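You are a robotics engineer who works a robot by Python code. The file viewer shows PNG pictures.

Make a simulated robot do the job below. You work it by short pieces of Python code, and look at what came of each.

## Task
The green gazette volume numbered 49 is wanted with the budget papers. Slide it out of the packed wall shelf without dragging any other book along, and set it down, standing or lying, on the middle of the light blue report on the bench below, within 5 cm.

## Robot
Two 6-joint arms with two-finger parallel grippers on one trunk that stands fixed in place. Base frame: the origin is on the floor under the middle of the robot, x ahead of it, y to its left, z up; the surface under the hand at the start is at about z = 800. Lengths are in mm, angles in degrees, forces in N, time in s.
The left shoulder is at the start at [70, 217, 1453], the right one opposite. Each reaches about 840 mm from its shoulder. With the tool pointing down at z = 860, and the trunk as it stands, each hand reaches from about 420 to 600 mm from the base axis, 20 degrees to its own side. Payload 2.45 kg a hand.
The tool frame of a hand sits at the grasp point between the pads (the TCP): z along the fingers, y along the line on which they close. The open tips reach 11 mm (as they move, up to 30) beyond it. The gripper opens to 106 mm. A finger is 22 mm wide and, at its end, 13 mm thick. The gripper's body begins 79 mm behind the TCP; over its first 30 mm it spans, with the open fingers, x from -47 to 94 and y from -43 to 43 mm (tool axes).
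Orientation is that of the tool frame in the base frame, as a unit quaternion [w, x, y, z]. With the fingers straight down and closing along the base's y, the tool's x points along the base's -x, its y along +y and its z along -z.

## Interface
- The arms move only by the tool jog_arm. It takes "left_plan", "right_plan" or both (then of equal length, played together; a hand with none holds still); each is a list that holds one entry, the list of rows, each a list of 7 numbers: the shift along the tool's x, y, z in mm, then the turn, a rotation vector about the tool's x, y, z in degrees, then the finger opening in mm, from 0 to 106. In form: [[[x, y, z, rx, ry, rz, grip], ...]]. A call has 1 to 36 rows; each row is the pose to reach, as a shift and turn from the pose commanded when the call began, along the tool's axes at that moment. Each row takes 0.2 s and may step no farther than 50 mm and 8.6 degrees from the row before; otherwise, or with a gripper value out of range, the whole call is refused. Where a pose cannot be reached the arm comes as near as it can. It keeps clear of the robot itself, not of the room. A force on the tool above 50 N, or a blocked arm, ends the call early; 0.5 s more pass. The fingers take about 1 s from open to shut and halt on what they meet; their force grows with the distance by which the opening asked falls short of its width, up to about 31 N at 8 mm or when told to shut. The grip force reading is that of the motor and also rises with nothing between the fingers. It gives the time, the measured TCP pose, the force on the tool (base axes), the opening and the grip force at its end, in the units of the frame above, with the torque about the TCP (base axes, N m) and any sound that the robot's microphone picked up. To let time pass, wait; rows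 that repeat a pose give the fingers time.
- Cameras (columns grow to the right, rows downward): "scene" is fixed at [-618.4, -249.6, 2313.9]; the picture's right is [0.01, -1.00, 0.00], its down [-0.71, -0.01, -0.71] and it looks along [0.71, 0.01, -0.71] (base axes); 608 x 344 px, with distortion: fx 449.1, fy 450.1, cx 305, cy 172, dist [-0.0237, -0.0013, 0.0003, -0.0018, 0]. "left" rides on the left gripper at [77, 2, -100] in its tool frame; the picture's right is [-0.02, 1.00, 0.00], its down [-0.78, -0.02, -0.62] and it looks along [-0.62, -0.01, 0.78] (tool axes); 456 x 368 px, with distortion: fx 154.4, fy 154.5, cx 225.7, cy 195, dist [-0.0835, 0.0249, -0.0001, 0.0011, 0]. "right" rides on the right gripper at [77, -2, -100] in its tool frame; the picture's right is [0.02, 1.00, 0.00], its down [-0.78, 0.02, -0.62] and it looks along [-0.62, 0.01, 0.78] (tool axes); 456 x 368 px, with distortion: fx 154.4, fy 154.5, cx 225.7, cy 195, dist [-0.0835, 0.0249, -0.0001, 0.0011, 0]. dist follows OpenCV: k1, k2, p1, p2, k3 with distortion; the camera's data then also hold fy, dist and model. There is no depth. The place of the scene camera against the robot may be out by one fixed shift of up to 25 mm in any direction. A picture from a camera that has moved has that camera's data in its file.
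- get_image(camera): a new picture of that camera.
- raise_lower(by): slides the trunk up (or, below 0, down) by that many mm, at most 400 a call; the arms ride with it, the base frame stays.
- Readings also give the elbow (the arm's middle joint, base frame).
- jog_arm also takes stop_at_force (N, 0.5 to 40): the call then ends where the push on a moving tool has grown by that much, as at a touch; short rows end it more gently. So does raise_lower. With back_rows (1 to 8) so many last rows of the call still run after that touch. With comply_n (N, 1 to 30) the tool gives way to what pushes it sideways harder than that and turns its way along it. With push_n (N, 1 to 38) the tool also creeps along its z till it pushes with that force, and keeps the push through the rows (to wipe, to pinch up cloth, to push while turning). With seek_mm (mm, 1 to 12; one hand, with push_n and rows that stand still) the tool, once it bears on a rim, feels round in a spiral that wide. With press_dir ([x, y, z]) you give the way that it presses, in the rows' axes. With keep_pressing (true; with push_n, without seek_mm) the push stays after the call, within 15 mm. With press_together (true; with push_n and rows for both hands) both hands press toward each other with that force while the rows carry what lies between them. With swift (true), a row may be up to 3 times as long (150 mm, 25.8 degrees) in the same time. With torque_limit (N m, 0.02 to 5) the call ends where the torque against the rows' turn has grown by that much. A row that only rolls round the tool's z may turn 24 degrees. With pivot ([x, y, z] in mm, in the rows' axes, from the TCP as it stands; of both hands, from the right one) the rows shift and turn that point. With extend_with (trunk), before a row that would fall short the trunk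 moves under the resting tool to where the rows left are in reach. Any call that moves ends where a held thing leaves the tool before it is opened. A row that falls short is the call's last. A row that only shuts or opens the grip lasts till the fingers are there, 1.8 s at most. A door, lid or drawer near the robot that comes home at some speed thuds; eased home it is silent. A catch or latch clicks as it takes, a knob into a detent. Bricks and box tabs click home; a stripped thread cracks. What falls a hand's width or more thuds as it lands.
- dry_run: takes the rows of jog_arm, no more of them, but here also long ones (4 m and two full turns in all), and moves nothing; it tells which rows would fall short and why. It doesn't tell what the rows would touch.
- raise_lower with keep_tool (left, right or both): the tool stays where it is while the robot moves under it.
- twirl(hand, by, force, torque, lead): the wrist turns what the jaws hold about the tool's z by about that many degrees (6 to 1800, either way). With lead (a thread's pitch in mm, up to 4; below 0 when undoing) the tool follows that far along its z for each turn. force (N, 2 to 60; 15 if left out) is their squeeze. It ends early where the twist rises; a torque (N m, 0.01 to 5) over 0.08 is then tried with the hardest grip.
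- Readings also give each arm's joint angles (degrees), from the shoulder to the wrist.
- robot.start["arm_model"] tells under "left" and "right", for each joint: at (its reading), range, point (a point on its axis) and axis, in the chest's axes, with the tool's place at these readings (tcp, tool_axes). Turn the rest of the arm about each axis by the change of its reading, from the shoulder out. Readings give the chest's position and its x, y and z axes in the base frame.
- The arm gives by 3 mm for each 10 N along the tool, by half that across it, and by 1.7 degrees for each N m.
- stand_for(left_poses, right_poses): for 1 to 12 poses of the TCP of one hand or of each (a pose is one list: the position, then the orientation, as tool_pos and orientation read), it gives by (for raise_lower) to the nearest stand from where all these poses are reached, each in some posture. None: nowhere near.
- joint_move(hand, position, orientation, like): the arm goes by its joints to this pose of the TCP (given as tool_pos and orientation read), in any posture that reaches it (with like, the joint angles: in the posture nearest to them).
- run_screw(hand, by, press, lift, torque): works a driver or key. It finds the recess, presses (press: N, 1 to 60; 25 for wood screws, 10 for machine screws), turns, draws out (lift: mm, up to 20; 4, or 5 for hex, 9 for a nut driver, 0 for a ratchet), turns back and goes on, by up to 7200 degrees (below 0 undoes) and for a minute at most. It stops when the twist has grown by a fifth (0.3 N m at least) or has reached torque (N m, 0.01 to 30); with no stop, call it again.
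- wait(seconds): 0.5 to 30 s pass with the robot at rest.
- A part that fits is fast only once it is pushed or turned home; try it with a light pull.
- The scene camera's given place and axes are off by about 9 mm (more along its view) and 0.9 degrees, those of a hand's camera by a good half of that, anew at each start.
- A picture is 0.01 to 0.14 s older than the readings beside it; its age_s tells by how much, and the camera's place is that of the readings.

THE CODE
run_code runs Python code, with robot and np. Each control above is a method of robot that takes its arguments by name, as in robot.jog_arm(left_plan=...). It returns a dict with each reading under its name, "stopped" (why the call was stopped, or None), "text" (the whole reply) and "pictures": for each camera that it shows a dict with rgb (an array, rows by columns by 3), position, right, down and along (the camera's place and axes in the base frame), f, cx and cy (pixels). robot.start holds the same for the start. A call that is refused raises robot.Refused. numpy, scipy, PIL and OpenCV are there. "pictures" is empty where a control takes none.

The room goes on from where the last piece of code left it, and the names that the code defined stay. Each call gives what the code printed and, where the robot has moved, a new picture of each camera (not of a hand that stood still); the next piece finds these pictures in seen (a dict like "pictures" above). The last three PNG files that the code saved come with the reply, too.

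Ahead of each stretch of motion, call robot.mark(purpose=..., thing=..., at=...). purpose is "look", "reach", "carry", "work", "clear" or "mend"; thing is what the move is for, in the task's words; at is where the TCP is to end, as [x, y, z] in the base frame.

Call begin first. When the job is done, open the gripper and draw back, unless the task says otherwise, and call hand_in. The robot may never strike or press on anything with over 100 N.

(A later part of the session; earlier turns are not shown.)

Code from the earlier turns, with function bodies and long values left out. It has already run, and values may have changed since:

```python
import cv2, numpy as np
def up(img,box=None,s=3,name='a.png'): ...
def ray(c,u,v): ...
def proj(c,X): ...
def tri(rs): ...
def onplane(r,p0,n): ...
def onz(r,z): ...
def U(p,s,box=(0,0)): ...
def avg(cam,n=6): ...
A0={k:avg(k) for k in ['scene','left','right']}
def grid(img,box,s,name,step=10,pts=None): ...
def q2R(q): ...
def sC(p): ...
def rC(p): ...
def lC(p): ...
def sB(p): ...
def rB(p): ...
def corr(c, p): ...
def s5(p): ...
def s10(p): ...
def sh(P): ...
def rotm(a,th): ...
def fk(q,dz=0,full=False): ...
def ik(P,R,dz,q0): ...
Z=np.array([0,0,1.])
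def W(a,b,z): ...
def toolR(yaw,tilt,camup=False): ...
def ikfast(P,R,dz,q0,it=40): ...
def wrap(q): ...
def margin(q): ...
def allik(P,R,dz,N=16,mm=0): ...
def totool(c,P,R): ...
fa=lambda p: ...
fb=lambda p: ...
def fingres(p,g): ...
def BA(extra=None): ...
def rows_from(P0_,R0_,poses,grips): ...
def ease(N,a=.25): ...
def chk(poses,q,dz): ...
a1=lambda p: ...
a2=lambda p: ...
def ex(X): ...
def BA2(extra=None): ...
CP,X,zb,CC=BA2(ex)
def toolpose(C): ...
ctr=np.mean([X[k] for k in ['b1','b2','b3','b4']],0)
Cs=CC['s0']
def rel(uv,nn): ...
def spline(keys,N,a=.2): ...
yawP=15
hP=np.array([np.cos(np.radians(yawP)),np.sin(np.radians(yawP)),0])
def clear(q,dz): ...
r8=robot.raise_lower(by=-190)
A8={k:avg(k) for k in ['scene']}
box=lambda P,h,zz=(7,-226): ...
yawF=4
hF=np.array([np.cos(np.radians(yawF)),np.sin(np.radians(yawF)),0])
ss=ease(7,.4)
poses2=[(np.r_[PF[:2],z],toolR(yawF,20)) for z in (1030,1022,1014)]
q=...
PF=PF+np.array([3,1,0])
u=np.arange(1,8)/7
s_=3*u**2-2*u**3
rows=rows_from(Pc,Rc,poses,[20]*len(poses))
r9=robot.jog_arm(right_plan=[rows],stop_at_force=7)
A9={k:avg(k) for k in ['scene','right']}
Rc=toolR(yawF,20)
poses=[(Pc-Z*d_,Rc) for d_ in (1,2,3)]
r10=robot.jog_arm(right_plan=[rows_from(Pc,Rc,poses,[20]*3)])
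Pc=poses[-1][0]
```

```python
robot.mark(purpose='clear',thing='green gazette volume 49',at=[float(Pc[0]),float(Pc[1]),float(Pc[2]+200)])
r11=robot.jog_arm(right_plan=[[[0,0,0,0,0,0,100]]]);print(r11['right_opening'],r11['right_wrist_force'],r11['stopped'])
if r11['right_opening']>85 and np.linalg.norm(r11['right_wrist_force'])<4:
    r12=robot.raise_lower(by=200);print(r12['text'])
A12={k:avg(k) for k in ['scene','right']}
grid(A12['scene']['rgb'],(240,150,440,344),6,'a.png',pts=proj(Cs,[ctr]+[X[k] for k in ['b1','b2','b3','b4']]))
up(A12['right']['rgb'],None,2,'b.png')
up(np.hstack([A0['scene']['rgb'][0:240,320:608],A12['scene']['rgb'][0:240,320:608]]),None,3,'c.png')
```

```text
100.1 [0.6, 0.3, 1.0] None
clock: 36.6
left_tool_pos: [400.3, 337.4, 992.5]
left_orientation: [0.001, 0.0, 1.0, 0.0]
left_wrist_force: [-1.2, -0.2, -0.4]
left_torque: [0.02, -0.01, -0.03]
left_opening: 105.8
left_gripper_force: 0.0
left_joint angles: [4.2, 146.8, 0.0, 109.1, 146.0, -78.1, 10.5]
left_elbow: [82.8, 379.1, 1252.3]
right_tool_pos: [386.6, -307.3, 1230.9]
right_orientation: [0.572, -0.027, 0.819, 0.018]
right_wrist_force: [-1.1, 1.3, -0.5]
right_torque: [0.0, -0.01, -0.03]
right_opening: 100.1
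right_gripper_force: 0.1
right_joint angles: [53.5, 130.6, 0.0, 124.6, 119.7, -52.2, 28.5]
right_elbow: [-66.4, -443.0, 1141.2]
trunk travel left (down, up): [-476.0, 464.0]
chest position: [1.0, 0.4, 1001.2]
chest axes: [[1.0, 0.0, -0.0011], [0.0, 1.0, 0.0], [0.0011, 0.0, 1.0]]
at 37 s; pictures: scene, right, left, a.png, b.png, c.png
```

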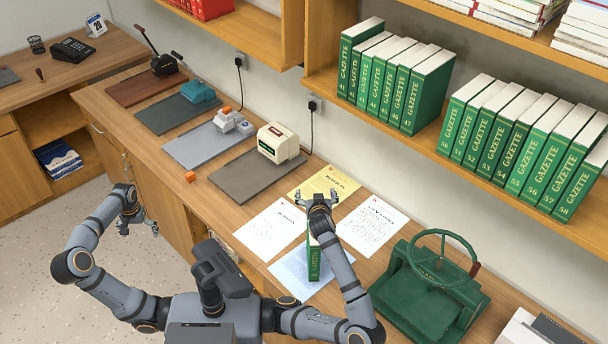

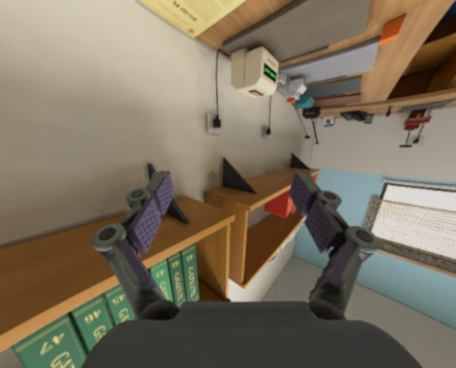

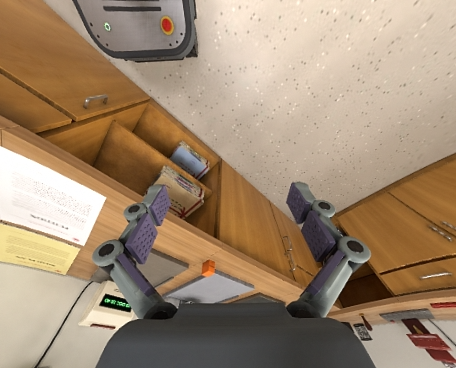

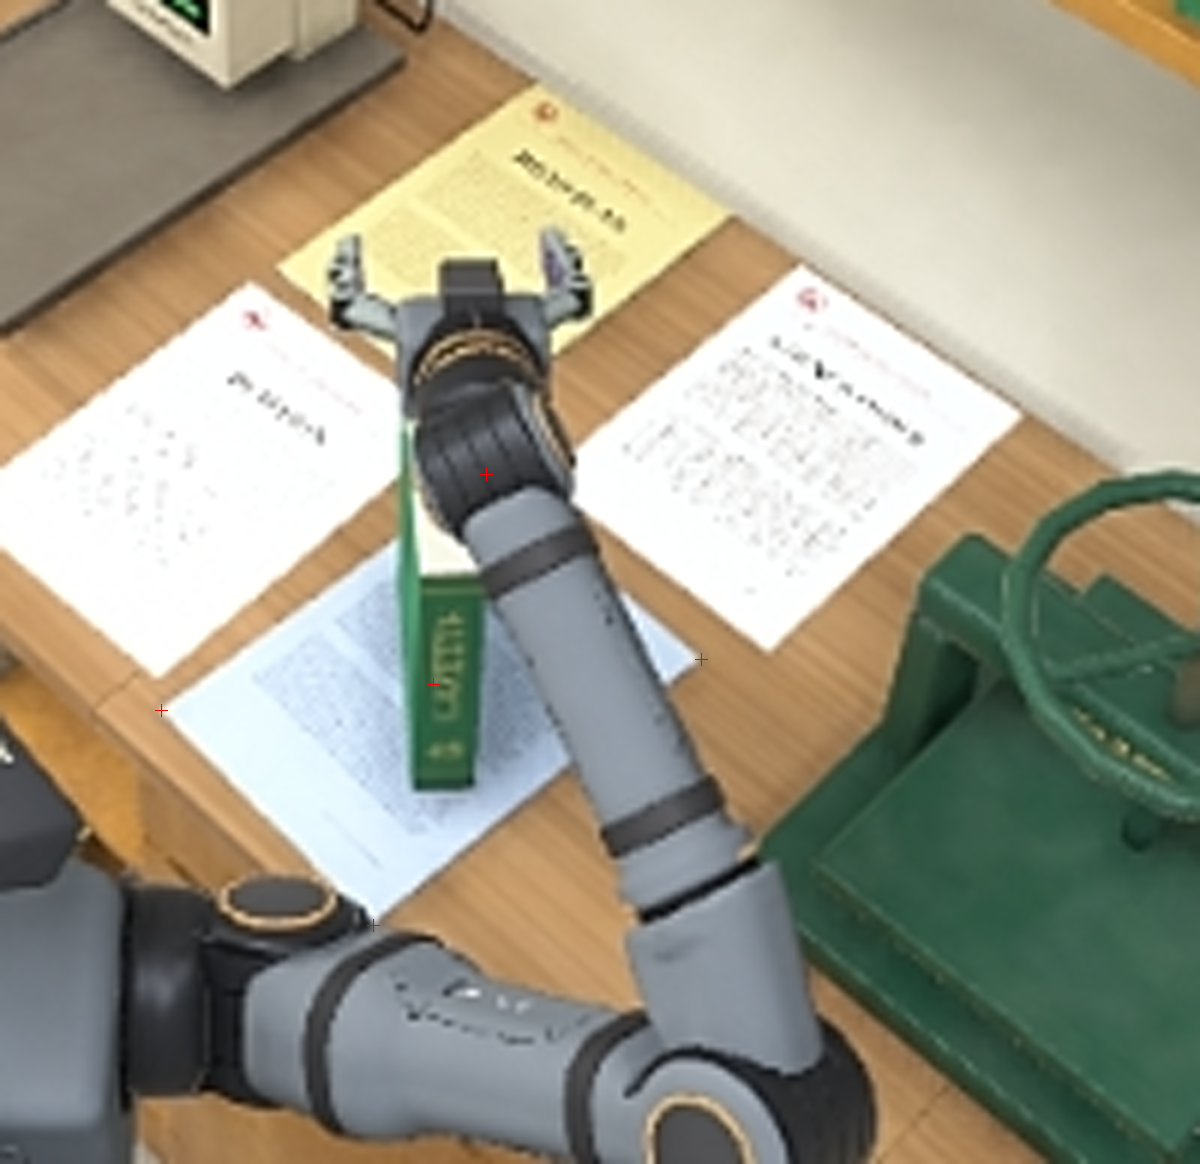

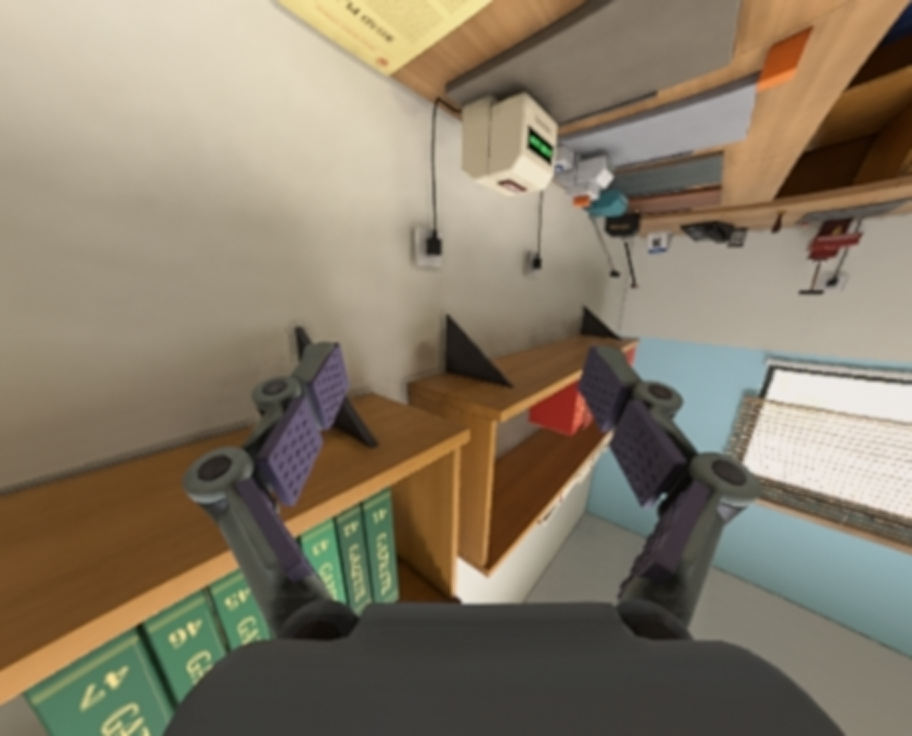

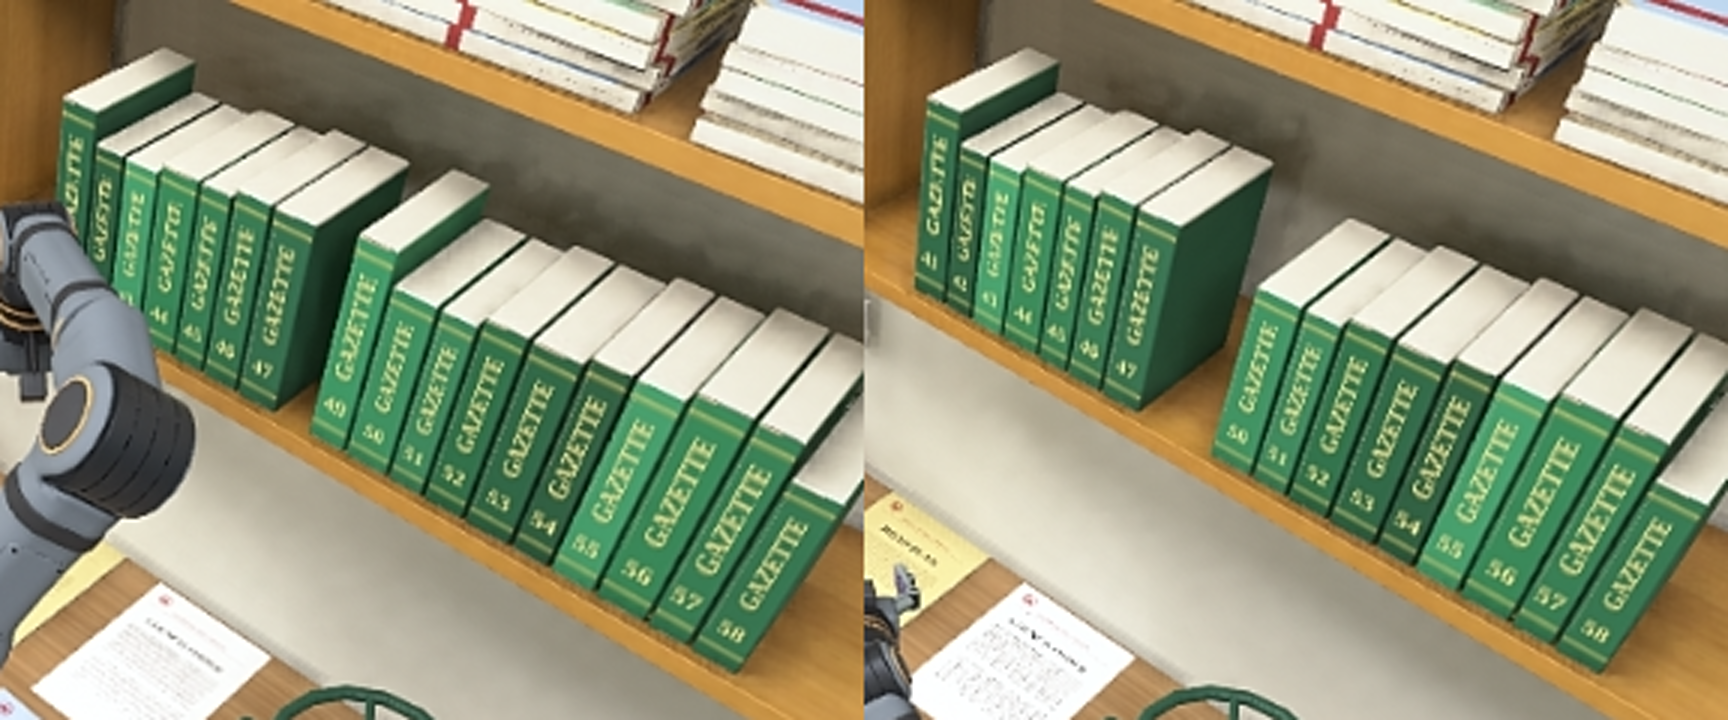

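```python
g=lambda p:U(p,6,(240,150))
a,b=[onz(ray(Cs,*g(p)),ctr[2]) for p in [(413,790),(473,788)]]
mid=(a+b)/2+81.5*hF
print(a,b,mid,ctr,'offset mm',np.linalg.norm((mid-ctr)[:2]))
```

```text
[ 318.  -296.3  796.3] [ 319.9 -335.5  796.3] [ 400.3 -310.2  796.3] [ 399.6 -310.3  796.3] offset mm 0.6528384954514768
at 37 s; pictures: none, as the robot has not moved
```

Request:
hand_in()

```text
Handed in.
```

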